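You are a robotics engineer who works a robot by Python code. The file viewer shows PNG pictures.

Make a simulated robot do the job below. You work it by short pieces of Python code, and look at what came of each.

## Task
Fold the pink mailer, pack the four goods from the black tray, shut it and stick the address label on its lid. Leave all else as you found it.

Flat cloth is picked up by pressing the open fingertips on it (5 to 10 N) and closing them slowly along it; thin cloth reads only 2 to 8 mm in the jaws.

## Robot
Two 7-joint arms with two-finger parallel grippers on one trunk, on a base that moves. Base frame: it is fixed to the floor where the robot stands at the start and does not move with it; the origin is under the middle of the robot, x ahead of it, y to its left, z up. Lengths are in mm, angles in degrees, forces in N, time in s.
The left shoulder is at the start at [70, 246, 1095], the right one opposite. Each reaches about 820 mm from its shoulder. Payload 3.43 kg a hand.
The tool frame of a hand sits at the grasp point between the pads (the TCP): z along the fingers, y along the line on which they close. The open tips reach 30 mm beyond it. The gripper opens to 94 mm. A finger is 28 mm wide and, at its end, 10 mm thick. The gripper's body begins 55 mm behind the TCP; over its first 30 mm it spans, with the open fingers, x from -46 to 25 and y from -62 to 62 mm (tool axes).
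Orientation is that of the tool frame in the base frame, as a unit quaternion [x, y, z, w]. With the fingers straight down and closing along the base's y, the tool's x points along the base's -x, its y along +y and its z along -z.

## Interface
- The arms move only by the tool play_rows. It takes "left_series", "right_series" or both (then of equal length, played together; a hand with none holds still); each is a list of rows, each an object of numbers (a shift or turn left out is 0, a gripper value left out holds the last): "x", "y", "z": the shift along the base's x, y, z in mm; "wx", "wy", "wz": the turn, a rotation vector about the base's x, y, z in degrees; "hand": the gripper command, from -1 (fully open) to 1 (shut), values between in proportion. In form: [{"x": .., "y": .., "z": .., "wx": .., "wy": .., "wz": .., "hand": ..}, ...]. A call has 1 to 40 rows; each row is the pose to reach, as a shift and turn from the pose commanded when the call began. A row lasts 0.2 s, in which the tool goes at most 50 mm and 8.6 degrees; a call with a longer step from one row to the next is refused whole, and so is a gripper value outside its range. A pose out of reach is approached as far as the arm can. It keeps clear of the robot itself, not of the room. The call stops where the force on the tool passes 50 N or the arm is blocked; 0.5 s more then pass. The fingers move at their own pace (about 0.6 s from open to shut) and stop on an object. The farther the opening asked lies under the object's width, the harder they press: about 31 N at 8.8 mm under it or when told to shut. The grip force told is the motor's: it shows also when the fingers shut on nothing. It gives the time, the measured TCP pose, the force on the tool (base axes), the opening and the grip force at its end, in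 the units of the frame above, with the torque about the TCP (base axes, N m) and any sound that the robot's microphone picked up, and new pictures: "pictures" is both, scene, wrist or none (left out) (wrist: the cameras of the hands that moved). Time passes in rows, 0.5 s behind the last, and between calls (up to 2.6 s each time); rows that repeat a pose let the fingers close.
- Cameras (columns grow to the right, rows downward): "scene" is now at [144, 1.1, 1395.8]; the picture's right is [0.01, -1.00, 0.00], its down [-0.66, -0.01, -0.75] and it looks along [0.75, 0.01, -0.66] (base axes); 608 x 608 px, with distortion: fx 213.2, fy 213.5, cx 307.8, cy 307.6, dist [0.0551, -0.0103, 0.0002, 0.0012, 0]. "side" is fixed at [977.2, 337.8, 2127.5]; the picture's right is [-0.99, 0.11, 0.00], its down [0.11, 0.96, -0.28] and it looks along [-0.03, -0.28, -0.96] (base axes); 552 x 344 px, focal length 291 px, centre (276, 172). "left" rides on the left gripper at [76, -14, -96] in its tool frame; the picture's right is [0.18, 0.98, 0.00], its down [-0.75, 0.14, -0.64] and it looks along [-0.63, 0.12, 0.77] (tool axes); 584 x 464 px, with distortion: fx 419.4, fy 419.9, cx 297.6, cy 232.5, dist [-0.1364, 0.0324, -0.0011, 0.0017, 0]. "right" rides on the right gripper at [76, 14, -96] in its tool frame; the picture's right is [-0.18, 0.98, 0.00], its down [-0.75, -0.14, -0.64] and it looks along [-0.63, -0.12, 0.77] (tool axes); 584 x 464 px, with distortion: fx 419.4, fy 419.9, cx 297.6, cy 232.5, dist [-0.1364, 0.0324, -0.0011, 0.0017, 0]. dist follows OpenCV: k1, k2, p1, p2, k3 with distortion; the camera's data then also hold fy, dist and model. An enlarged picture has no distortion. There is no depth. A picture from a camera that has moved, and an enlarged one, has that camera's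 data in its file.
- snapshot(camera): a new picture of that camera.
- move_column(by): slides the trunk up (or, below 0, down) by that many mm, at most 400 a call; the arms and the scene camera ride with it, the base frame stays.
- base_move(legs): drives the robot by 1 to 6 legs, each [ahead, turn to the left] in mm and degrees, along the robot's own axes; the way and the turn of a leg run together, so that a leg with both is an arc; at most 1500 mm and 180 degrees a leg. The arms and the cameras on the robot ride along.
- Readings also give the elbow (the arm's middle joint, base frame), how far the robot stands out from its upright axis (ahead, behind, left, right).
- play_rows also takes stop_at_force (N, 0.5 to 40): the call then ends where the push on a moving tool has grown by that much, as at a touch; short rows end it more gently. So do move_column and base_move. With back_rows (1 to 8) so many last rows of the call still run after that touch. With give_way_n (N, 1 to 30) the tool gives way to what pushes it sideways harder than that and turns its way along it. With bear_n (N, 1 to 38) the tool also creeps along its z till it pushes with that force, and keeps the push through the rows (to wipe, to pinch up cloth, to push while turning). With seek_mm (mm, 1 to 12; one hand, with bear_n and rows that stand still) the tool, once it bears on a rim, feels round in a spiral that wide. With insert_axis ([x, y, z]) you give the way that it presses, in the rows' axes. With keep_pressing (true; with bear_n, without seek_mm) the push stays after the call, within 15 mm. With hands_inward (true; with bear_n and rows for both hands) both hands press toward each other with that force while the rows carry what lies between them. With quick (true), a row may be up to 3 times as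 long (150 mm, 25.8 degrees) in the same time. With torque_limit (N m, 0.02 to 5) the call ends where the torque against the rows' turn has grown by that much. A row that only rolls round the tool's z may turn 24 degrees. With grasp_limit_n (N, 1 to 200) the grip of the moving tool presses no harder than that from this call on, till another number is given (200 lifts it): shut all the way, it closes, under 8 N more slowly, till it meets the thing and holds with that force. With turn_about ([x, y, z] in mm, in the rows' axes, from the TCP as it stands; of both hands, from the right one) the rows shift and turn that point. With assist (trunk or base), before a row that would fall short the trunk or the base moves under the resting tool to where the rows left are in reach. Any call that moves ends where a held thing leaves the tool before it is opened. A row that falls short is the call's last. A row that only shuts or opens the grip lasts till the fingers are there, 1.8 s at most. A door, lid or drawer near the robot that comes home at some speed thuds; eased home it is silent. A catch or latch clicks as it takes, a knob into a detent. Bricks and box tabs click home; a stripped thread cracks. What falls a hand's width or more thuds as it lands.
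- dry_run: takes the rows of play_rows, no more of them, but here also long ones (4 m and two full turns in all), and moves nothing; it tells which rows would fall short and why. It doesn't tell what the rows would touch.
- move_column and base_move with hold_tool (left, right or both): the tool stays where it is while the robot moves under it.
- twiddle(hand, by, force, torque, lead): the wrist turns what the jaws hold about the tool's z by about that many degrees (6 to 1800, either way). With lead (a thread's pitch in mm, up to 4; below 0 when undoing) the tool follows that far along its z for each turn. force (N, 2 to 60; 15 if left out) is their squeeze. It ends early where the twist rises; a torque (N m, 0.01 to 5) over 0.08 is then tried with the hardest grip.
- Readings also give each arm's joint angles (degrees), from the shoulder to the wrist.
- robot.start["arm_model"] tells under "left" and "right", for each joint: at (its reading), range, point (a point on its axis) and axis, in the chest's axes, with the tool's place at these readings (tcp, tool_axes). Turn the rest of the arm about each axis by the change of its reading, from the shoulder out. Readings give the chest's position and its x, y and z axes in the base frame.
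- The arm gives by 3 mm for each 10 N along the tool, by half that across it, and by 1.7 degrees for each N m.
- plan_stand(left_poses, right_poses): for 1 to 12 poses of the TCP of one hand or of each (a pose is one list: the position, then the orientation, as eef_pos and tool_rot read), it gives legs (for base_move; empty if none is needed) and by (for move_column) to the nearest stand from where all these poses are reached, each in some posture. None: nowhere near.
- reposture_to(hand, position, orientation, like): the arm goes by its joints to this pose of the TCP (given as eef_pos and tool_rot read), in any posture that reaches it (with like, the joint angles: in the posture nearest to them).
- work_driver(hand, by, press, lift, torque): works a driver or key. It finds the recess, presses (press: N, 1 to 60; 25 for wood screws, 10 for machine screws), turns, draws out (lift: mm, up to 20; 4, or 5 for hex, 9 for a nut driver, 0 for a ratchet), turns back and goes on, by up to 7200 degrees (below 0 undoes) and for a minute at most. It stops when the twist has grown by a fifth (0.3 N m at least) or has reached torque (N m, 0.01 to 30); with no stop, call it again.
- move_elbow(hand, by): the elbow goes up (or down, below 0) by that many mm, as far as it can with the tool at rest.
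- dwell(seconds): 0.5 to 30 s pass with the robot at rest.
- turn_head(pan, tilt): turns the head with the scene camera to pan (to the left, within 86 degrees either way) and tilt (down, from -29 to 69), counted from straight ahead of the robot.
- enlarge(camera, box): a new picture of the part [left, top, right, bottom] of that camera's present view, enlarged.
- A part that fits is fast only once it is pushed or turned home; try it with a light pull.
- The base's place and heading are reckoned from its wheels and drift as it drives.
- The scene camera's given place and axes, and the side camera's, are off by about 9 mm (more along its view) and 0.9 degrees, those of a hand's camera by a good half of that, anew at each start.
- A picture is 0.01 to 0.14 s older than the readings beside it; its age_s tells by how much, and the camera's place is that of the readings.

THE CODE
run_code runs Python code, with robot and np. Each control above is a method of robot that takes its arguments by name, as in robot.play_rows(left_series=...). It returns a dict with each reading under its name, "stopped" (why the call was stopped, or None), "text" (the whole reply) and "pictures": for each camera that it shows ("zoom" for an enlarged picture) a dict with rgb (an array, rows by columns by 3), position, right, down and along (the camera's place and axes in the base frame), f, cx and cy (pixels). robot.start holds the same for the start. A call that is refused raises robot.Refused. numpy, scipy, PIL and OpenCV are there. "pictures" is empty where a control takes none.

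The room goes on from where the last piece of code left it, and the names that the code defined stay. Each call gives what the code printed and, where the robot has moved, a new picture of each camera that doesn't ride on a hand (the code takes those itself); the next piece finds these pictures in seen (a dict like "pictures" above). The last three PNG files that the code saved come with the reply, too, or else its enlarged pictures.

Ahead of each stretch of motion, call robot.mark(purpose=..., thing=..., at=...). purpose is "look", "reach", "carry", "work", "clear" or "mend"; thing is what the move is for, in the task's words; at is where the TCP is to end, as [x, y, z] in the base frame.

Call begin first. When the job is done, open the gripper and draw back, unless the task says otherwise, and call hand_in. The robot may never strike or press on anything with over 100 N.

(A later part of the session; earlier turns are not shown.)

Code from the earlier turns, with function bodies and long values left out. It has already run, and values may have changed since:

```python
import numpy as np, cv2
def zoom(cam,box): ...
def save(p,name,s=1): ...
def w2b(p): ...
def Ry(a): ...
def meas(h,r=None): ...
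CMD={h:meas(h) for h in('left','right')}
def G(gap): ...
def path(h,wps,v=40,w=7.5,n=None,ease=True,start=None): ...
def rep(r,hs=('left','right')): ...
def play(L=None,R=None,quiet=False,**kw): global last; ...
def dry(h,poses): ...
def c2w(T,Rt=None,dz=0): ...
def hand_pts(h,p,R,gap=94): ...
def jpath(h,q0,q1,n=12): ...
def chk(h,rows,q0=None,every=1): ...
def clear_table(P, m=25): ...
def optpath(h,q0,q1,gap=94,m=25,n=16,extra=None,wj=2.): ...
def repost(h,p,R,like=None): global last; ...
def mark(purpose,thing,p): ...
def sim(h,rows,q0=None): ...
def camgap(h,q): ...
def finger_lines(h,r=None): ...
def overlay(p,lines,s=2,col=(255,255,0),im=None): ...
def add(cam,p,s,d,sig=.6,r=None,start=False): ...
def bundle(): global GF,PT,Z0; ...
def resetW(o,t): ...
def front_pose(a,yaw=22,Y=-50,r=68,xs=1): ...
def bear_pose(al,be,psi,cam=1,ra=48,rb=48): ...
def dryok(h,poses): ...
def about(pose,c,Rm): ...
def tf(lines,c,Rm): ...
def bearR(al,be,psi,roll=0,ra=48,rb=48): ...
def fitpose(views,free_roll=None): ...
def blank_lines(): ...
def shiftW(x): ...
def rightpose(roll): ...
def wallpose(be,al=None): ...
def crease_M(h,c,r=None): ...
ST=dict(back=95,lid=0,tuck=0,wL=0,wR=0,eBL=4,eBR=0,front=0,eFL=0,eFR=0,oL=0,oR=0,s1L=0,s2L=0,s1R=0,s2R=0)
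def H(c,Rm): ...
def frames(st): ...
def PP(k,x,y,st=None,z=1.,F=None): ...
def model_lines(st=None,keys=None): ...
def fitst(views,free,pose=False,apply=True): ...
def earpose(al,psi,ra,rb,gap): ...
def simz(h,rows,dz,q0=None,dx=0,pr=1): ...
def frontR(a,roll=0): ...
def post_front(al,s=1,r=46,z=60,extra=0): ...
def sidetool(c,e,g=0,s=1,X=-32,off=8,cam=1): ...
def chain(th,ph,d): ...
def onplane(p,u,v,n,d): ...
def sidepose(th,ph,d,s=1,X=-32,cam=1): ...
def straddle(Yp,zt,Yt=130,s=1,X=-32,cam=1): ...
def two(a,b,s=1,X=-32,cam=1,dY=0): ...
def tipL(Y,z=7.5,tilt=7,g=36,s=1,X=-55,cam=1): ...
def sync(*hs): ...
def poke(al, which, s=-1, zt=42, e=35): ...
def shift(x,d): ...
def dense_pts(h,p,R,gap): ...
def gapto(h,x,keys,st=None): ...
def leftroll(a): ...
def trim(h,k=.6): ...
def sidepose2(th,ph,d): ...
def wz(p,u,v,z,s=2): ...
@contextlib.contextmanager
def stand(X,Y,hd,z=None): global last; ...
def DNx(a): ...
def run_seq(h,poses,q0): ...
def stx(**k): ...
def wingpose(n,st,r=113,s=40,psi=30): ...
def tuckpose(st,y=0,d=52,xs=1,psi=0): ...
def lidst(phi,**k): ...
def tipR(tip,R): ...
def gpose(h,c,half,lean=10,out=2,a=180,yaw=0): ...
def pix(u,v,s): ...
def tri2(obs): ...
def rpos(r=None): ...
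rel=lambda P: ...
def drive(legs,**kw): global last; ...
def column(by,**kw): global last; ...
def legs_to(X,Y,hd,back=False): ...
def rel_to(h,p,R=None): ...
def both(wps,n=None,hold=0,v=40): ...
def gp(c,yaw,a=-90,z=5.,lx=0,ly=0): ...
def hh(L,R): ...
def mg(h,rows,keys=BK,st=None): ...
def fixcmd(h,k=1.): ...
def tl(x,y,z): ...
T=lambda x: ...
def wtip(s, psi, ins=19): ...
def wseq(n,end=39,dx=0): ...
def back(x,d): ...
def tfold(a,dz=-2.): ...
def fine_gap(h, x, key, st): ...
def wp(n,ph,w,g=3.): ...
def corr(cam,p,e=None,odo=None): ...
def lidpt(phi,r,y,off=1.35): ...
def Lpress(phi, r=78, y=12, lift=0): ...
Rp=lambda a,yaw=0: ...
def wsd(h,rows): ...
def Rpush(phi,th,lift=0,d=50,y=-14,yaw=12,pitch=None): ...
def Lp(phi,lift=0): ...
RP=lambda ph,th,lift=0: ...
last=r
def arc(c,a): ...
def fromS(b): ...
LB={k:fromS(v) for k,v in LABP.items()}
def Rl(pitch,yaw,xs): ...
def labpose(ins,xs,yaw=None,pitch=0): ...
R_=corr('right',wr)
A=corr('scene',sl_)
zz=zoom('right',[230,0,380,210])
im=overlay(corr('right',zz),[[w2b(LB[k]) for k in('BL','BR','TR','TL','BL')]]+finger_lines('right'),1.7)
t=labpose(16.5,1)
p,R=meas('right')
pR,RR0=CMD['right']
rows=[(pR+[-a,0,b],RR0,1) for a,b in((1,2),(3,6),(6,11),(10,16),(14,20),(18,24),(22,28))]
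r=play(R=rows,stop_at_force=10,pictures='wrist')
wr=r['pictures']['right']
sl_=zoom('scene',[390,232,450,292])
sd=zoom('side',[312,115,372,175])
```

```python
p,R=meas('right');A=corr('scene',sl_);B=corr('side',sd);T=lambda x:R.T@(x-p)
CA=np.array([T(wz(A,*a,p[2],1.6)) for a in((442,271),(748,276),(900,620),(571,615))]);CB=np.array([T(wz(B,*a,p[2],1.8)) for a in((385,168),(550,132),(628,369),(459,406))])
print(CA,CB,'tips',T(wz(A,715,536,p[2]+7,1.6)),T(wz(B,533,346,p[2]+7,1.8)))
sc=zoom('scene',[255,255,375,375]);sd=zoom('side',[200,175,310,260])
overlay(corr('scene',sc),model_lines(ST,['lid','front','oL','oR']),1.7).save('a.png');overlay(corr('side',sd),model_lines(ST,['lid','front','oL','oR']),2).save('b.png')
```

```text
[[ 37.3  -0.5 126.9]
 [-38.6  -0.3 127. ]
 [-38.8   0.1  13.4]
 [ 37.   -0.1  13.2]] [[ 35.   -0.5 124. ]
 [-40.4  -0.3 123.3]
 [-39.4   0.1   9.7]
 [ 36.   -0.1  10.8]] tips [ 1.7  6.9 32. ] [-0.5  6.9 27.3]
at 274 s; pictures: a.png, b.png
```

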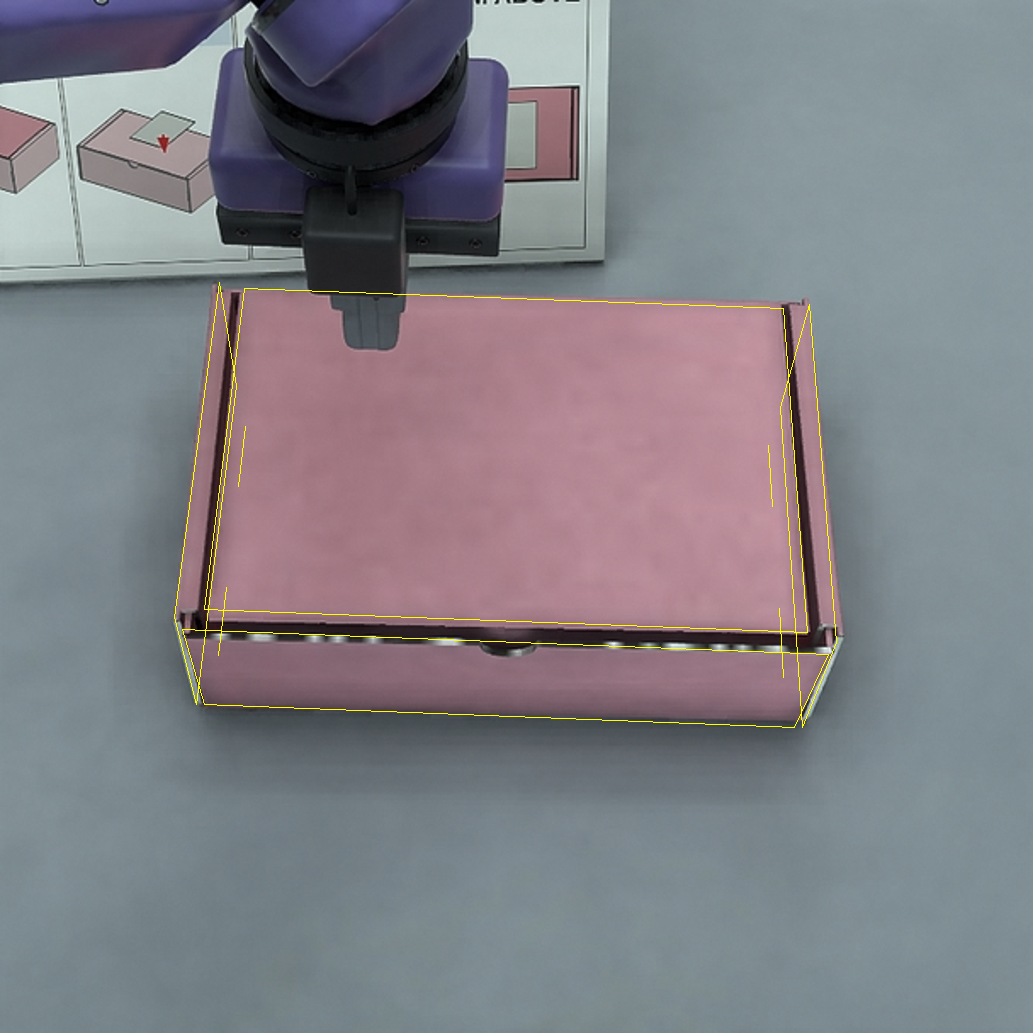

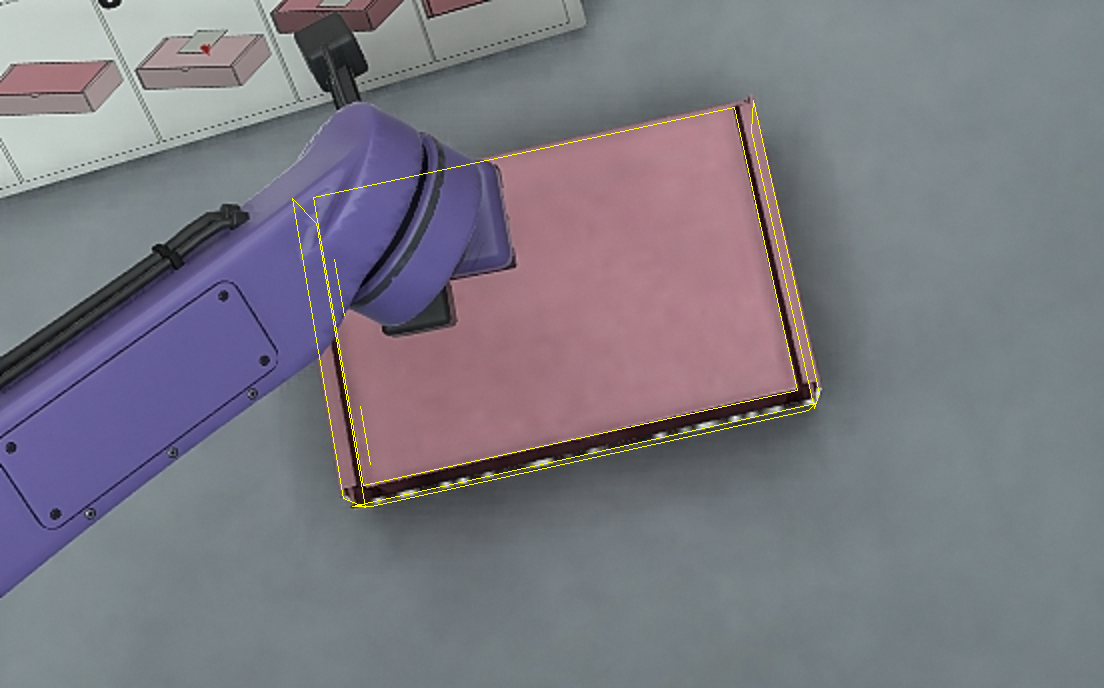

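```python
fixcmd('right',.5);fixcmd('left',.5)
FE=np.array([58.5,-19.5,78.3])
def labat(dz,pitch=10,d=(0,0)):
    R=Rl(pitch,.7,1);return (FE+[d[0],d[1],dz]-R@np.array([-1.5,0,125.5]),R,1)
pR,RR0=CMD['right']
Rr=path('right',[(np.array([70,-410,128.]),Rl(2,1.2,1),1),(np.array([-48,-250,136.]),Rl(6,1,1),1),labat(24,9,(-4,-40)),labat(12),labat(5)],v=38)
RLd=Ry(-4)@DNx(0)
Lh=tipR([55,-19.5,104],RLd)+(1,)
Lr=[CMD['left']+(1,)]*(len(Rr)-4)+path('left',[tipR([50,-5,124],RLd)+(1,),Lh],v=26)
print(len(Rr),wsd('right',Rr),min(min(fine_gap('right',q,k,ST) for k in('lid','oR','front')) for q in Rr[5:]),dryok('right',Rr+[labat(-2)]),hh(Lr,Rr))
mark('carry','address label',Rr[-1][0]);r=play(L=Lr,R=Rr,pictures='wrist');wr=r['pictures']['right'];wl=r['pictures']['left']
save(np.hstack([wl['rgb'],wr['rgb']]),'a.png',1.5);sc=zoom('scene',[255,255,375,375]);save(sc,'b.png',1.7)
```

```text
16 [542, 505, 472, 443, 413, 384, 359, 341, 330, 326, 327, 333, 345, 361, 386, 394] (np.float64(9.2), 'fin-') (True, 'every row is in reach') 69
t=278.5 stop=None
 left p [ 51.8 -17.6 134. ] dp [-1.1  1.9  0.1] dw [0.  0.  0.1] F [ 0.4 -1.4  0.5] M [0.0, 0.02, -0.04] gap 0.0 gf 23.8 q [89, -4, 71, 54, 72, 85, 31]
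 right p [-66.  -18.7 102.7] dp [-0.9  0.8 -2.4] dw [-0.2  0.  -0. ] F [0.6 0.  0.1] M [-0.03, 0.0, -0.03] gap 0.0 gf 28.8 q [98, -12, 28, 111, -24, 126, 26]
 left joints allow a turn about the tool's z of: [200.0, -140.0]
 right joints allow a turn about the tool's z of: [190.0, -40.0]
 stops so far: 1, the hardest at 58 N
at 278 s; pictures: scene, side, a.png, b.png
```

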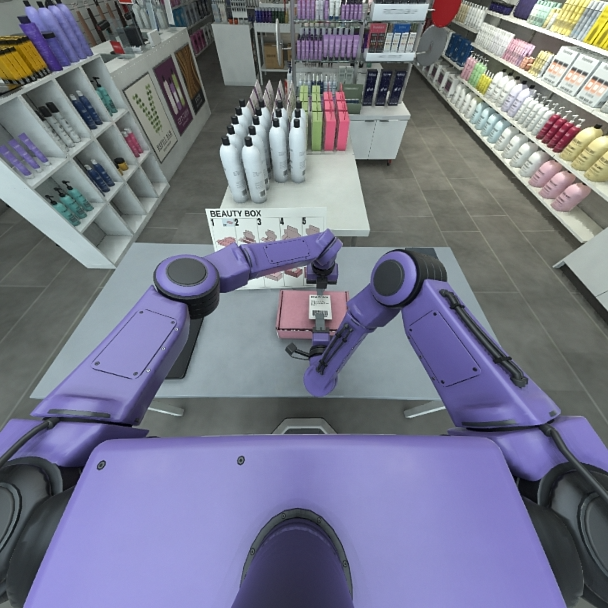

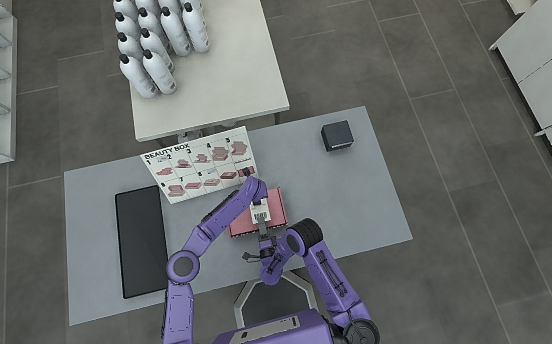

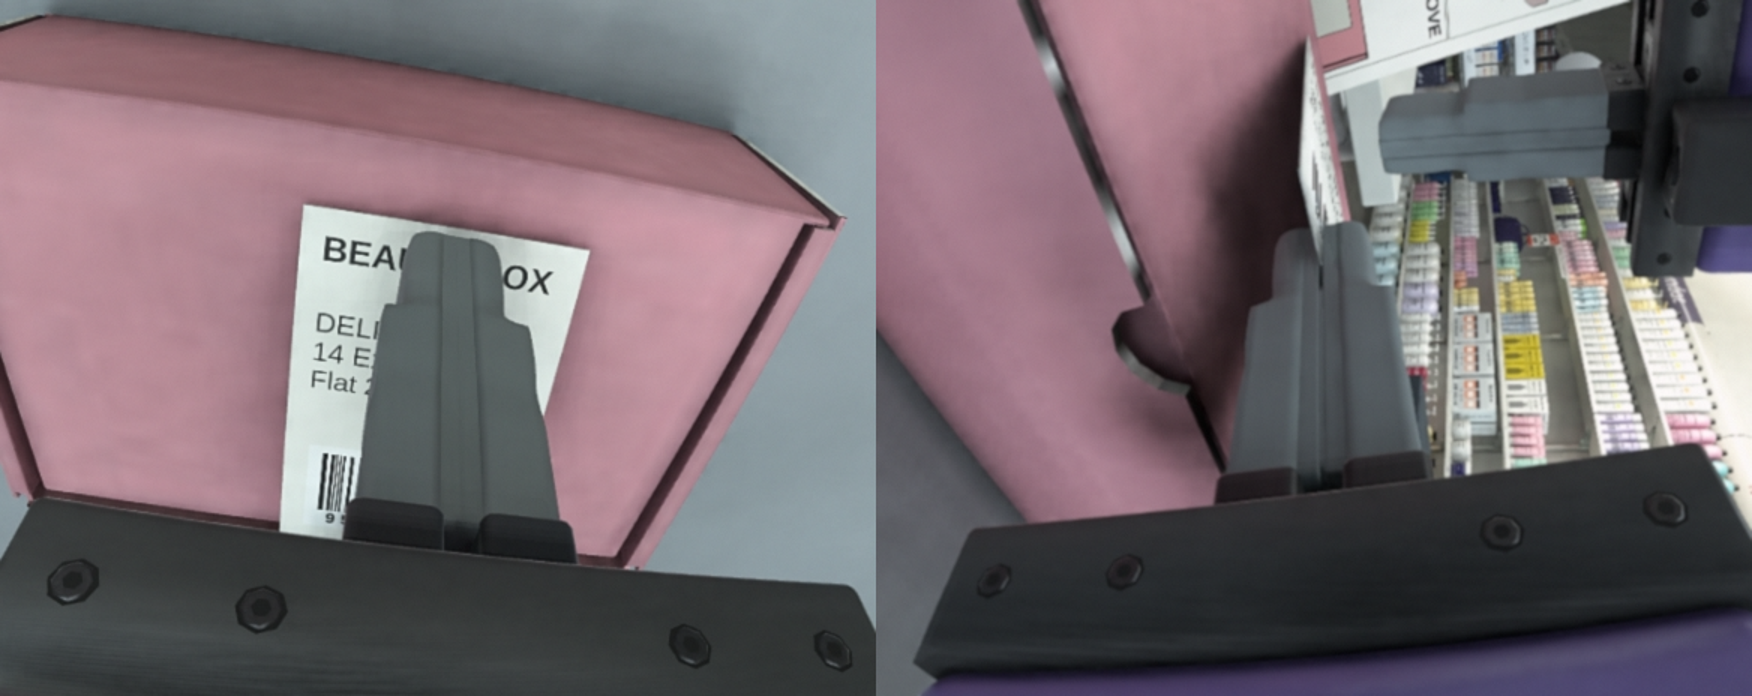

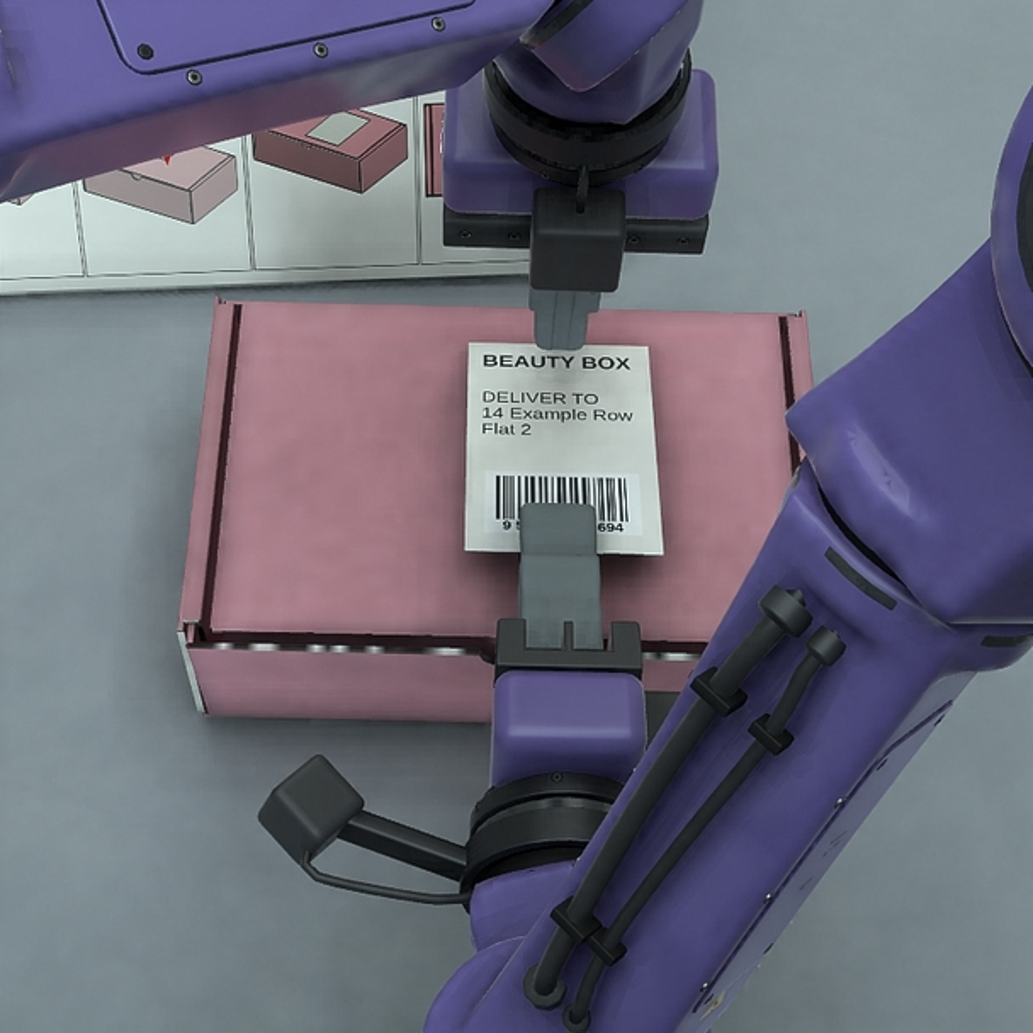

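```python
A=corr('scene',sc);L_=corr('left',wl)
a=tri2([(A,469,343,1.7),(L_,304,205,1.5)]);b=tri2([(A,649,347,1.7),(L_,590,250,1.5)]);c=tri2([(A,779,316,1.7),(L_,803,225,1.5)]);print(a,b,c,wz(A,242,304,c[0][2],1.7),wz(A,210,629,c[0][2],1.7))
gapz=(a[0][2]+b[0][2])/2-c[0][2];print(gapz)
pR,RR0=CMD['right'];pL,RL0=CMD['left']
dz=float(np.clip(gapz,1,4))
Rr=[(pR+[0,0,-dz*k],RR0,1) for k in(.5,1)]
Lr=[(pL+[-1.5*k,-1*k,-17*k],RL0,1) for k in(.25,.6,.9,1)]
mark('carry','address label',Rr[-1][0]);r=play(L=Lr,R=Rr)
mark('work','address label',Lr[-1][0]+[0,0,-6]);r=play(L=[CMD['left']+(1,)]*7,bear_n=6,keep_pressing=True,pictures='wrist')
wr=robot.snapshot(camera='right')['pictures']['right'];save(np.hstack([r['pictures']['left']['rgb'],wr['rgb']]),'a.png',1.5)
p,R=meas('left');print(p+R@[-13,0,30])
```

```text
(array([57.6, 17.5, 80.7]), np.float64(0.6292169245381599)) (array([ 59., -58.,  81.]), np.float64(0.33562463004001375)) (array([  78. , -113.5,   80.6]), np.float64(0.0359024841715967)) [ 73.9 115.6  80.6] [-81.4 112.3  80.6]
0.17683009305031305
t=279.7 stop=None
 left p [ 52.  -20.  116.1] dp [ 0.6  0.5 -0.8] dw [0.  0.  0.1] F [0.3 0.3 0. ] M [-0.02, 0.0, -0.01] gap 0.0 gf 24.2 q [87, -5, 71, 52, 72, 84, 31]
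 right p [-65.7 -18.9 102.6] dp [-0.6  0.6 -1.5] dw [-0.2  0.  -0. ] F [-0.3  0.2  0.7] M [0.01, -0.01, 0.02] gap 0.0 gf 29.1 q [97, -12, 28, 111, -24, 126, 26]
 left joints allow a turn about the tool's z of: [200.0, -140.0]
 right joints allow a turn about the tool's z of: [190.0, -40.0]
 stops so far: 1, the hardest at 58 N
t=281.2 stop=None
 left p [ 51.4 -18.7 114.5] dp [0. 0. 0.] dw [0. 0. 0.] F [-0.3  0.6  6.5] M [0.01, 0.11, -0.02] gap 0.0 gf 24.5 q [86, -5, 71, 52, 72, 84, 31]
 right p [-65.7 -18.9 102.4] dp [-0.6  0.6 -1.7] dw [-0.1  0.2  0. ] F [ 1.2 -0.2 -1.3] M [-0.01, 0.12, -0.02] gap 0.0 gf 29.4 q [97, -12, 28, 111, -24, 125, 26]
 left joints allow a turn about the tool's z of: [200.0, -140.0]
 stops so far: 1, the hardest at 58 N
[ 40.6 -18.7  83.7]
at 281 s; pictures: scene, side, a.png
```

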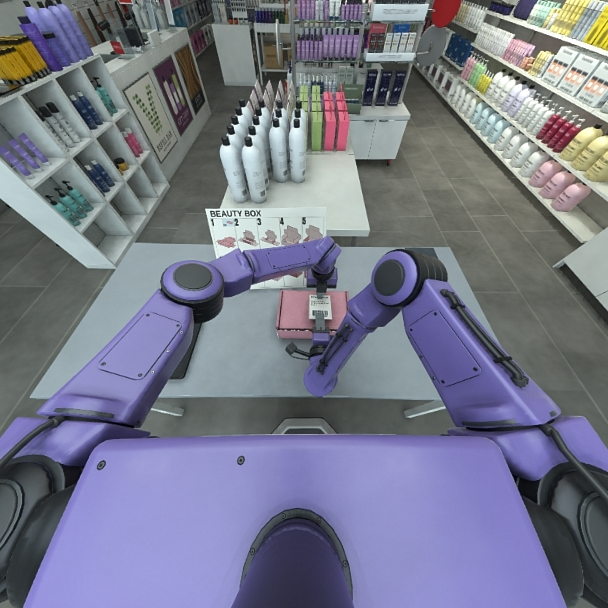

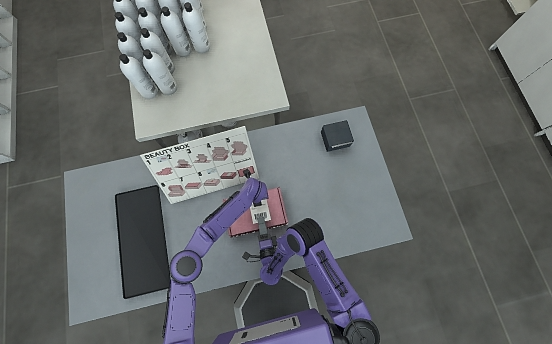

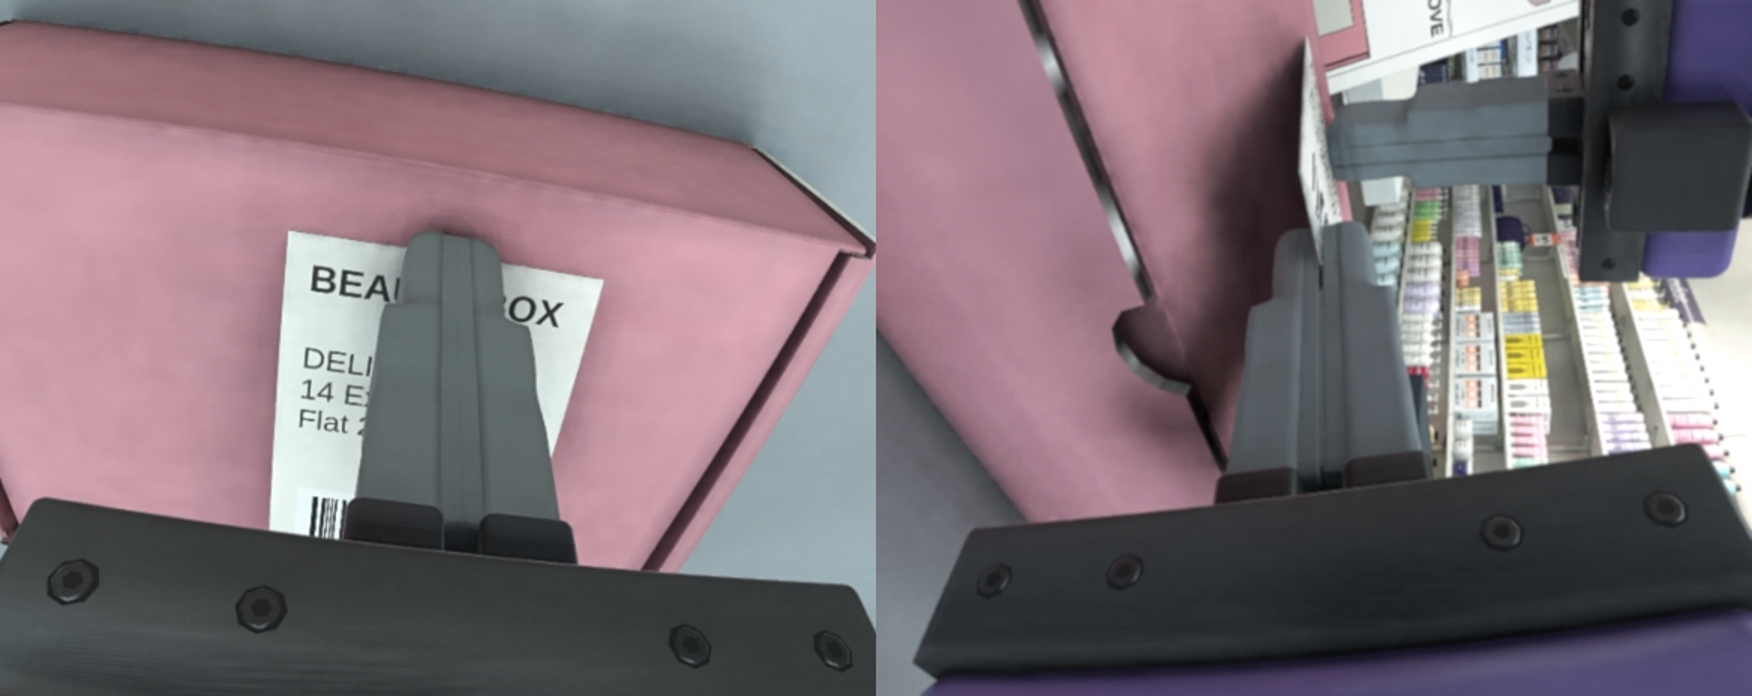

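```python
pR,RR0=CMD['right']
Rr=[(pR+[0,0,1.5],RR0,G(6)),(pR+[0,0,2.5],RR0,G(9)),(pR+[-3,0,2.5],RR0,G(9)),(pR+[-9,0,2.5],RR0,G(9)),(pR+[-16,0,2.5],RR0,G(9)),(pR+[-24,0,2.5],RR0,G(9)),(pR+[-34,0,3.5],RR0,G(9)),(pR+[-42,0,5],RR0,G(9))]
print(dryok('right',Rr))
mark('clear','address label',Rr[-1][0]);r=play(R=Rr,pictures='wrist');wr=r['pictures']['right'];wl=robot.snapshot(camera='left')['pictures']['left']
save(np.hstack([wl['rgb'],wr['rgb']]),'a.png',1.5);sc=zoom('scene',[255,255,375,375]);save(sc,'b.png',1.7)
p,R=meas('left');print(p+R@[-13,0,30])
```

```text
(True, 'every row is in reach')
t=283.4 stop=None
 left p [ 51.2 -19.5 110. ] dp [-0.3 -0.8 -4.5] dw [0. 0. 0.] F [-0.6  0.4  3.9] M [-0.0, 0.07, 0.01] gap 0.0 gf 24.4 q [85, -6, 70, 51, 72, 83, 31]
 right p [-108.3  -21.1  109.2] dp [-1.2 -1.6  0.1] dw [-0.1  0.2  0. ] F [-0.3  0.4  0.1] M [0.0, 0.01, 0.02] gap 9.5 gf 0.0 q [97, -15, 28, 116, -28, 136, 22]
 right joints allow a turn about the tool's z of: [190.0, -30.0]
 stops so far: 1, the hardest at 58 N
[ 40.3 -19.5  79.2]
at 283 s; pictures: scene, side, a.png, b.png
```

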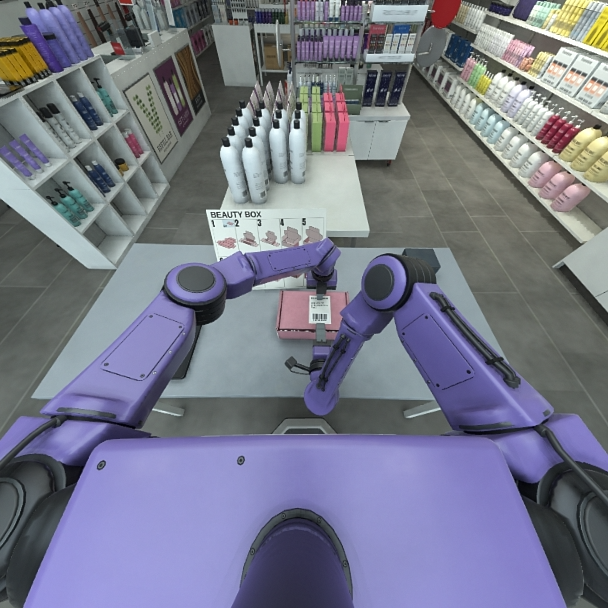

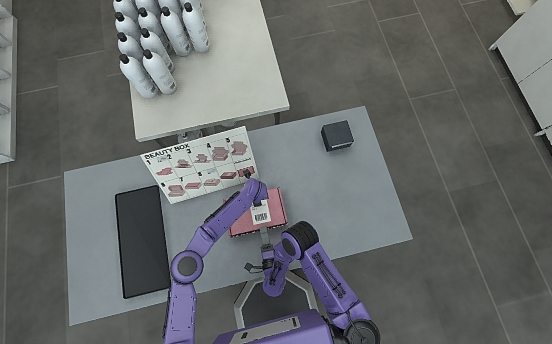

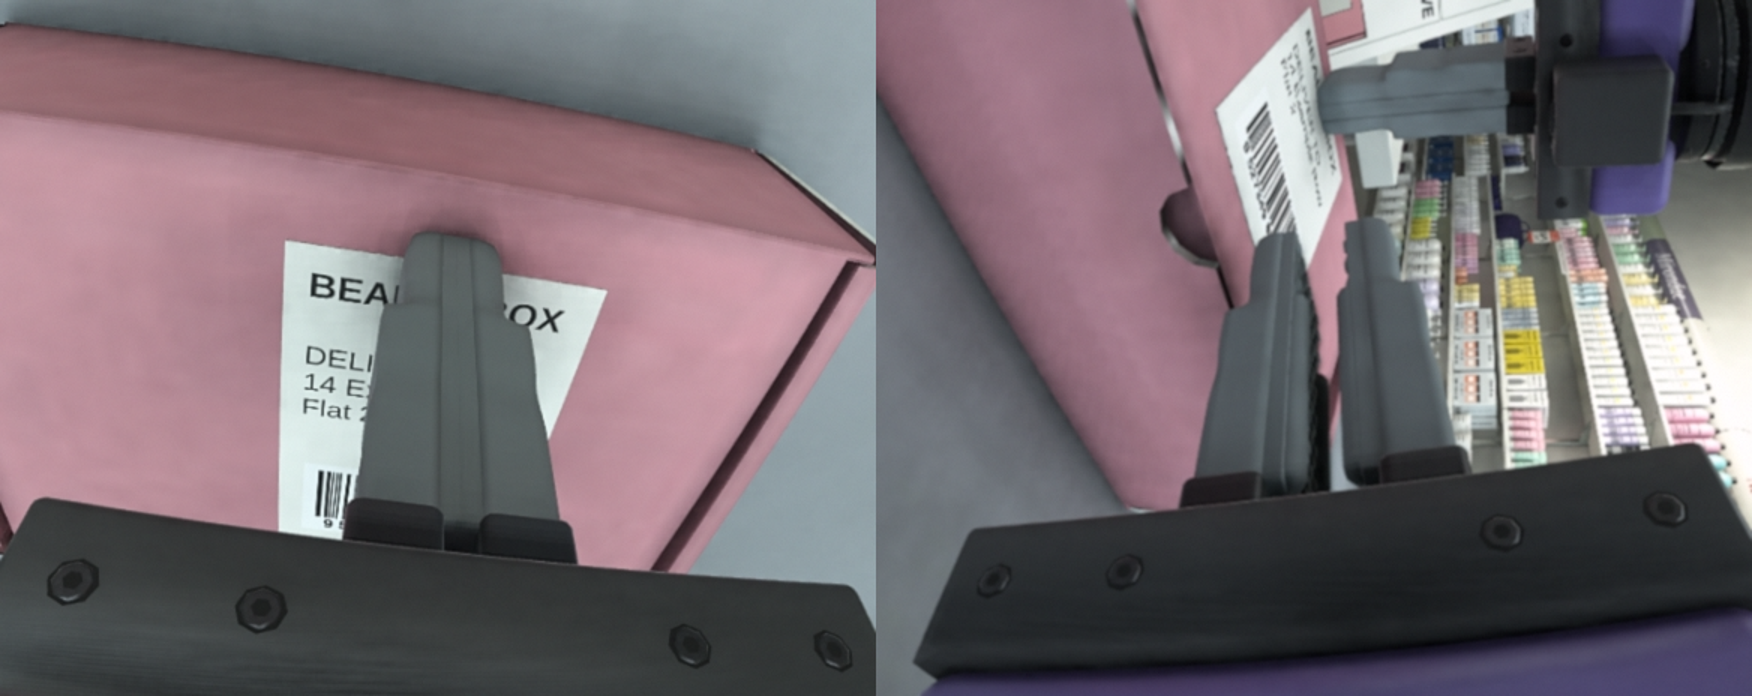

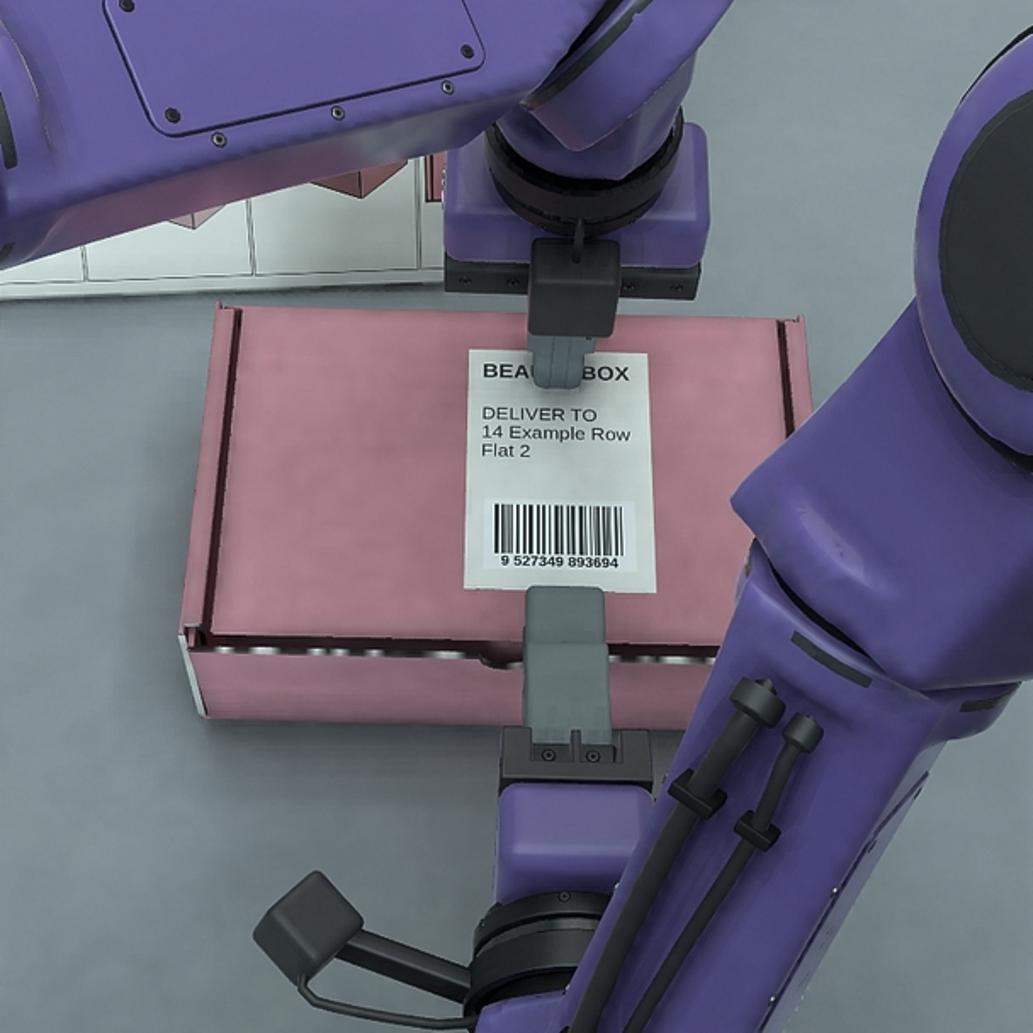

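```python
pR,RR0=CMD['right'];fixcmd('right',.5)
bs_=tipR([-88.5,-20,60],RR0)
Rr=path('right',[(bs_[0]+[-6,0,40],RR0,G(9)),(bs_[0]+[-5,0,10],RR0,G(9)),bs_+(G(9),)],v=16)
print([min(fine_gap('right',q,k,ST) for k in('lid','front'))[0] for q in Rr],dryok('right',Rr),dense_pts('right',*bs_,9)[:,2].min())
mark('reach','pink mailer',bs_[0]);r=play(R=Rr)
pL,RL0=meas('left');CMD['left']=(pL,RL0)
Lr=[(pL,RL0,1)]*5+[(pL+[-d,0,0],RL0,1) for d in(3,8,13,18)]
mark('work','address label',Lr[-1][0]);r=play(L=Lr,bear_n=12,keep_pressing=True,pictures='wrist');save(r['pictures']['left'],'a.png',1.5)
sc=zoom('scene',[255,255,375,375]);save(sc,'b.png',1.7)
```

```text
[np.float64(11.9), np.float64(12.4), np.float64(8.8), np.float64(3.9), np.float64(0.6)] (True, 'every row is in reach') 20.595668686017632
t=285.1 stop=None
 left p [ 51.1 -19.5 110. ] dp [-0.4 -0.8 -4.5] dw [-0.  -0.3 -0. ] F [ 0.5 -0.3  4.1] M [0.06, 0.01, -0.01] gap 0.0 gf 24.6 q [86, -5, 70, 51, 72, 83, 31]
 right p [-117.5  -20.8   65.6] dp [ 0.5 -0.4  0.4] dw [ 0.  0. -0.] F [-2.2 -0.7  1.1] M [-0.01, -0.11, 0.0] gap 9.9 gf 0.3 q [86, -14, 26, 109, -36, 140, 17]
 right joints allow a turn about the tool's z of: [190.0, -200.0]
 stops so far: 1, the hardest at 58 N
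t=287.5 stop=None
 left p [ 37.3 -19.6 110.5] dp [0. 0. 0.] dw [0. 0. 0.] F [ 6.2  0.7 11.1] M [0.01, -0.05, -0.01] gap 0.0 gf 23.5 q [86, -3, 70, 58, 70, 82, 36]
 right p [-117.4  -20.8   65.5] dp [ 0.6 -0.4  0.3] dw [ 0.   0.1 -0.1] F [-3.1  0.1  1.1] M [-0.01, -0.07, 0.01] gap 9.8 gf 0.7 q [86, -14, 26, 109, -36, 140, 17]
 left joints allow a turn about the tool's z of: [210.0, -140.0]
 stops so far: 1, the hardest at 58 N
at 288 s; pictures: scene, side, a.png, b.png
```

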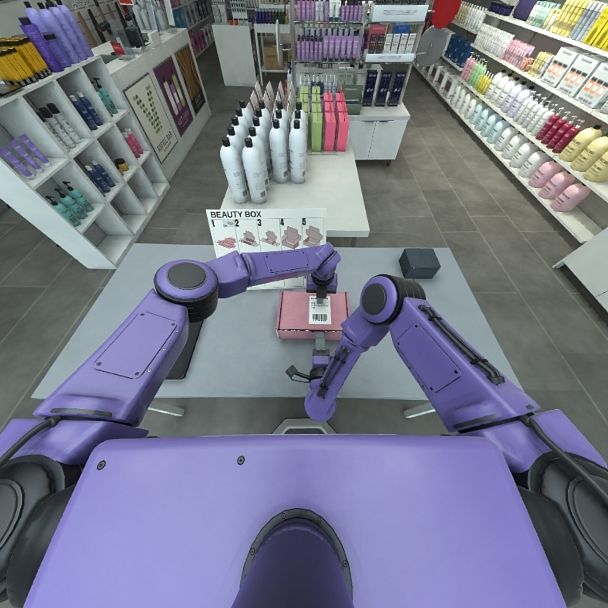

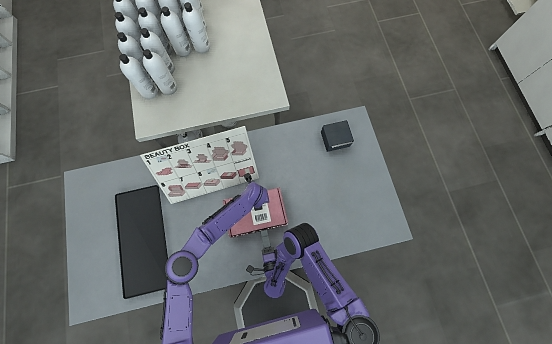

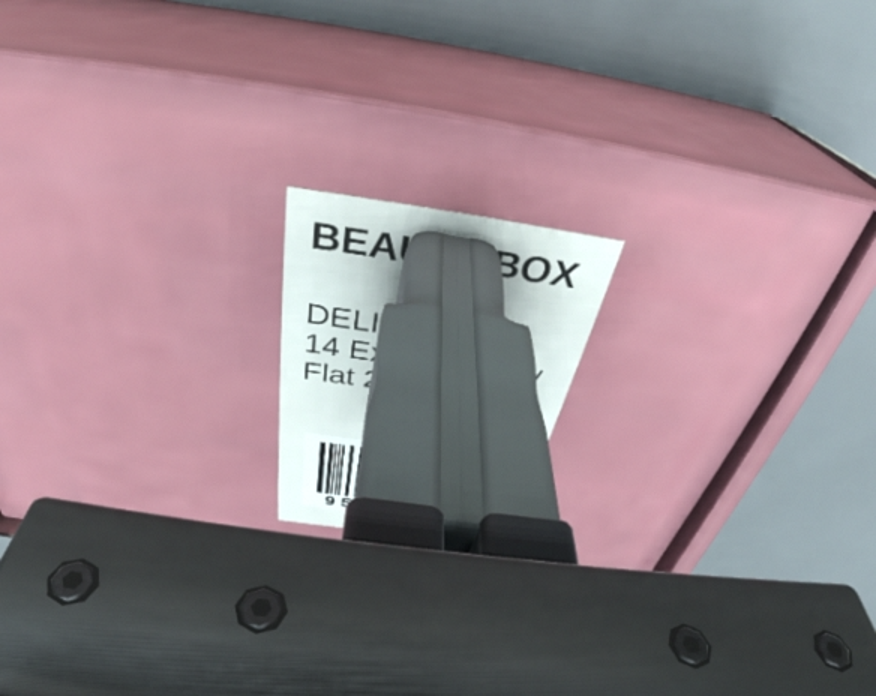

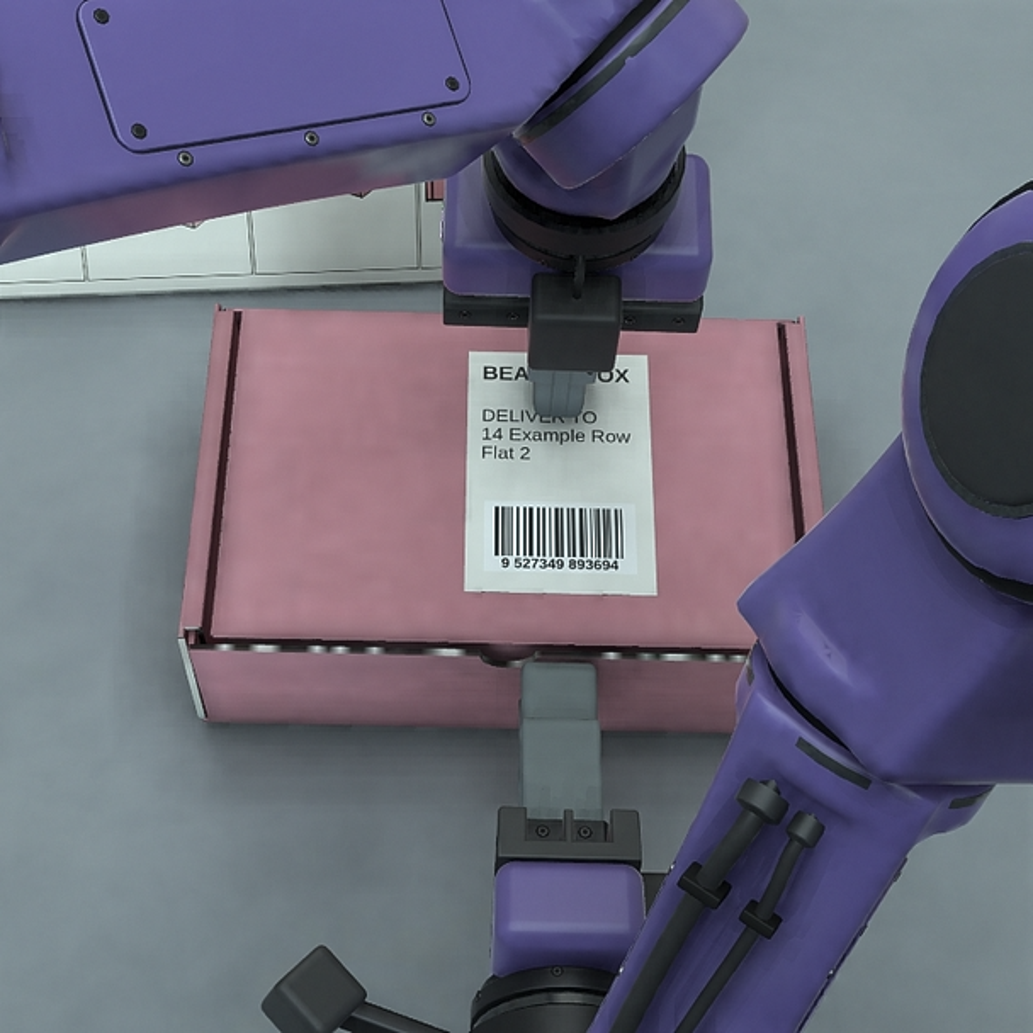

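```python
pL,RL0=CMD['left']
Lr=path('left',[(np.array([-41,-20.5,pL[2]]),RL0,1)],v=12);print(dryok('left',Lr),hh(Lr,[CMD['right']+(G(9),)]))
mark('work','address label',Lr[-1][0]);r=play(L=Lr,bear_n=12)
if not r['stopped']:
    pL,RL0=CMD['left'];g=G(46)
    Lr=path('left',[(pL+[4,0,12],RL0,1),(np.array([20,-20,126.]),RL0,G(30)),(np.array([60,-19.5,120.]),RL0,g),(np.array([63,-19.5,112.5]),RL0,g)],v=26)
    print(dryok('left',Lr))
    mark('reach','address label',Lr[-1][0]);r=play(L=Lr,pictures='wrist');save(r['pictures']['left'],'a.png',1.4)
    sc=zoom('scene',[255,255,375,375]);save(sc,'b.png',1.7)
```

```text
(True, 'every row is in reach') 34
t=289.8 stop=None
 left p [-42.3 -19.7 107.8] dp [0. 0. 0.] dw [0. 0. 0.] F [ 6.6  0.5 14.8] M [0.02, -0.06, 0.0] gap 0.0 gf 24.3 q [89, 5, 69, 81, 65, 80, 53]
 right p [-119.9  -21.6   66.5] dp [-1.9 -1.2  1.3] dw [ 0.   0.1 -0.1] F [-5.7  0.2 -0.1] M [-0.0, -0.09, -0.01] gap 9.9 gf 0.1 q [86, -14, 26, 109, -36, 140, 17]
 left joints allow a turn about the tool's z of: [220.0, -180.0]
 stops so far: 1, the hardest at 58 N
(True, 'every row is in reach')
t=291.8 stop=None
 left p [ 59.6 -19.8 109.9] dp [-3.4 -0.3 -2.6] dw [ 0.   0.6 -0.1] F [-2.1  0.1  7.2] M [0.1, 0.15, -0.02] gap 46.1 gf 0.6 q [85, -8, 70, 46, 72, 84, 28]
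 right p [-117.4  -21.3   64.6] dp [ 0.7 -0.9 -0.6] dw [ 0.   0.1 -0.1] F [0.5 0.1 0.4] M [-0.01, -0.01, 0.02] gap 9.9 gf 0.0 q [86, -13, 26, 109, -36, 140, 17]
 left joints allow a turn about the tool's z of: [200.0, -150.0]
 stops so far: 1, the hardest at 58 N
at 292 s; pictures: scene, side, a.png, b.png
```

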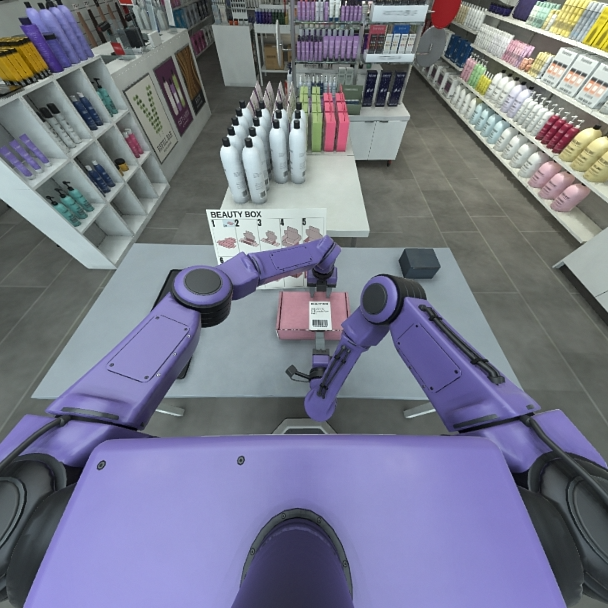

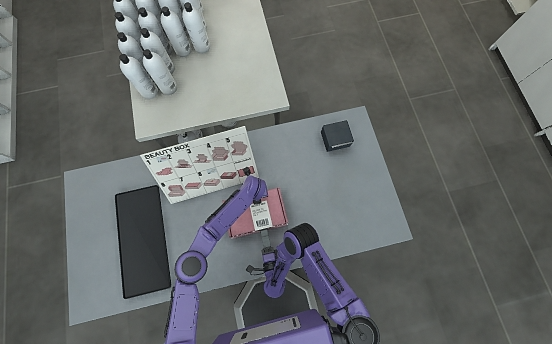

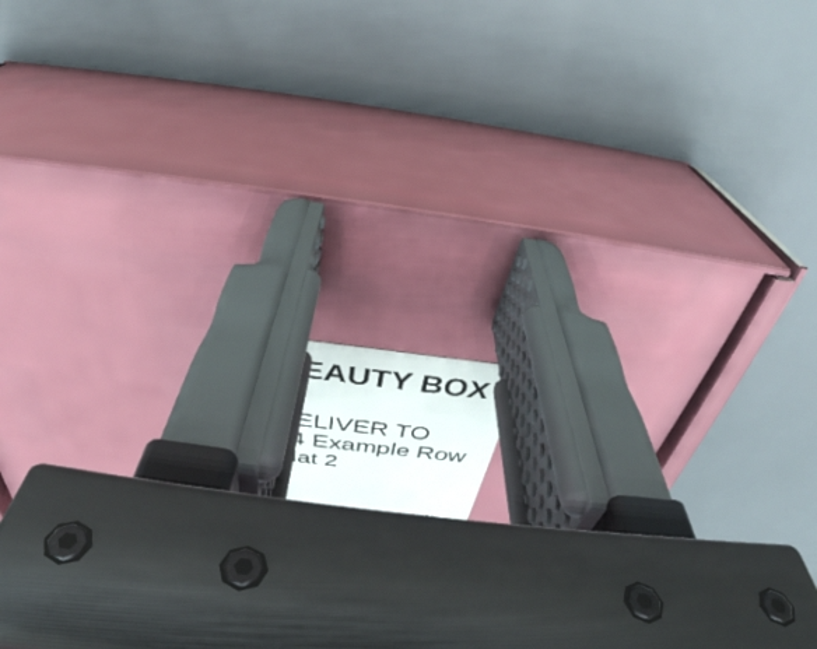

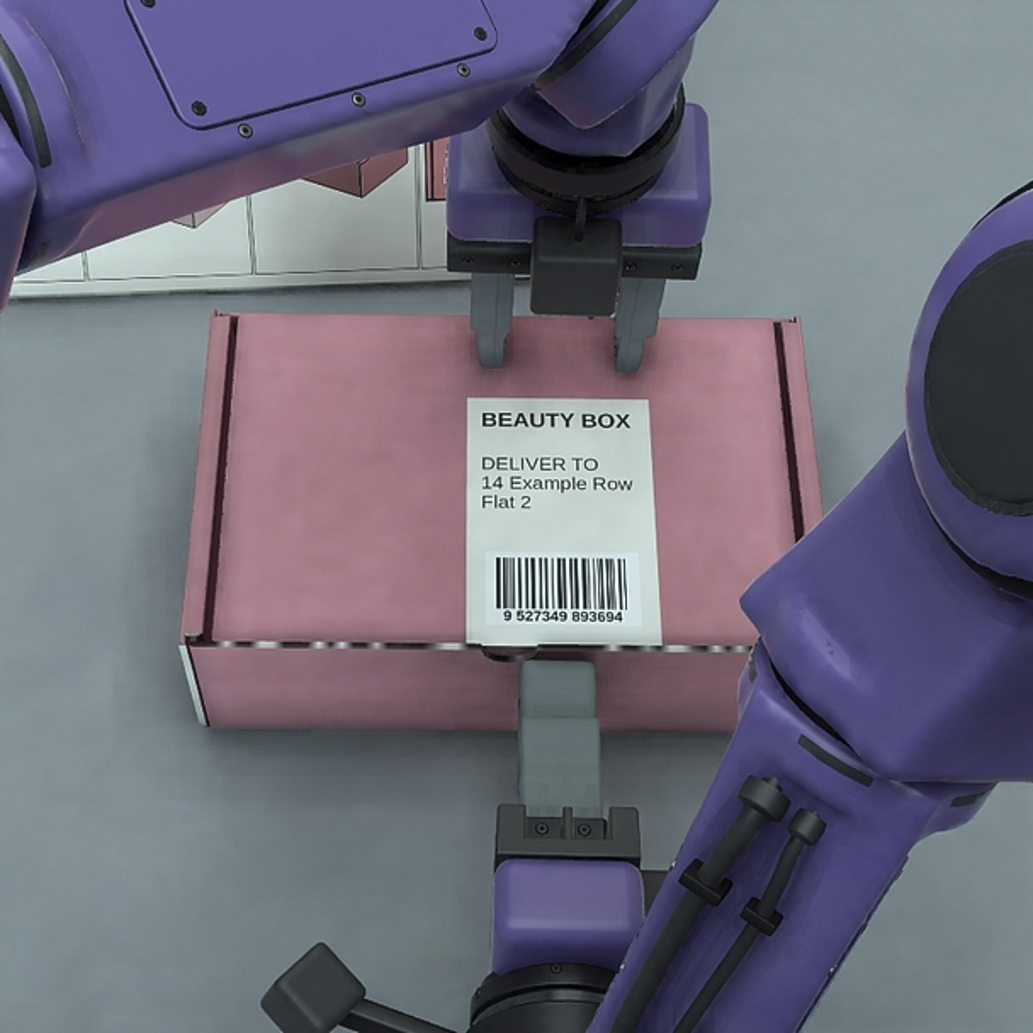

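```python
wr=robot.snapshot(camera='right')['pictures']['right'];save(wr,'a.png',1.6)
z1=zoom('scene',[302,320,338,342]);save(z1,'b.png',1.7)
sd=zoom('side',[240,208,284,236]);save(sd,'c.png',2)
print(last['text'][-600:])
A=corr('scene',sc);print([wz(A,*a,79,1.7) for a in((468,397),(649,400),(662,646),(467,643))],[wz(A,*a,79,1.7) for a in((238,316),(775,320),(213,641))])
```

```text
ight_force: [0.2, -0.5, 0.4]
right_moment: [-0.01, 0.01, 0.02]
right_finger_gap: 9.9
right_finger_force: 0.0
right_joint angles: [86.5, -13.3, 25.9, 109.1, -36.3, 139.5, 17.1]
right_elbow: [895.9, 301.8, 1187.9]
left joints allow a turn about the tool's z of: [200.0, -150.0]
trunk travel left (down, up): [-806.0, 34.0]
robot x, y, heading: [1005.9, 666.8, -81.0]
stands out: [677.0, 272.0, 309.0, 311.0]
chest position: [1006.7, 671.7, 1229.6]
chest axes: [[0.1583, -0.9874, 0.0012], [0.9874, 0.1583, -0.0002], [0.0001, 0.0012, 1.0]]
head pan, tilt: [0.1, 57.9]
stops so far: 1, the hardest at 58 N
[array([32.9, 17.7, 79. ]), array([ 34.8, -57.8,  79. ]), array([-79.5, -60.6,  79. ]), array([-81.4,  14.2,  79. ])] [array([ 70.5, 117.7,  79. ]), array([  79. , -112.8,   79. ]), array([-84.8, 111.5,  79. ])]
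at 292 s; pictures: a.png, b.png, c.png
```

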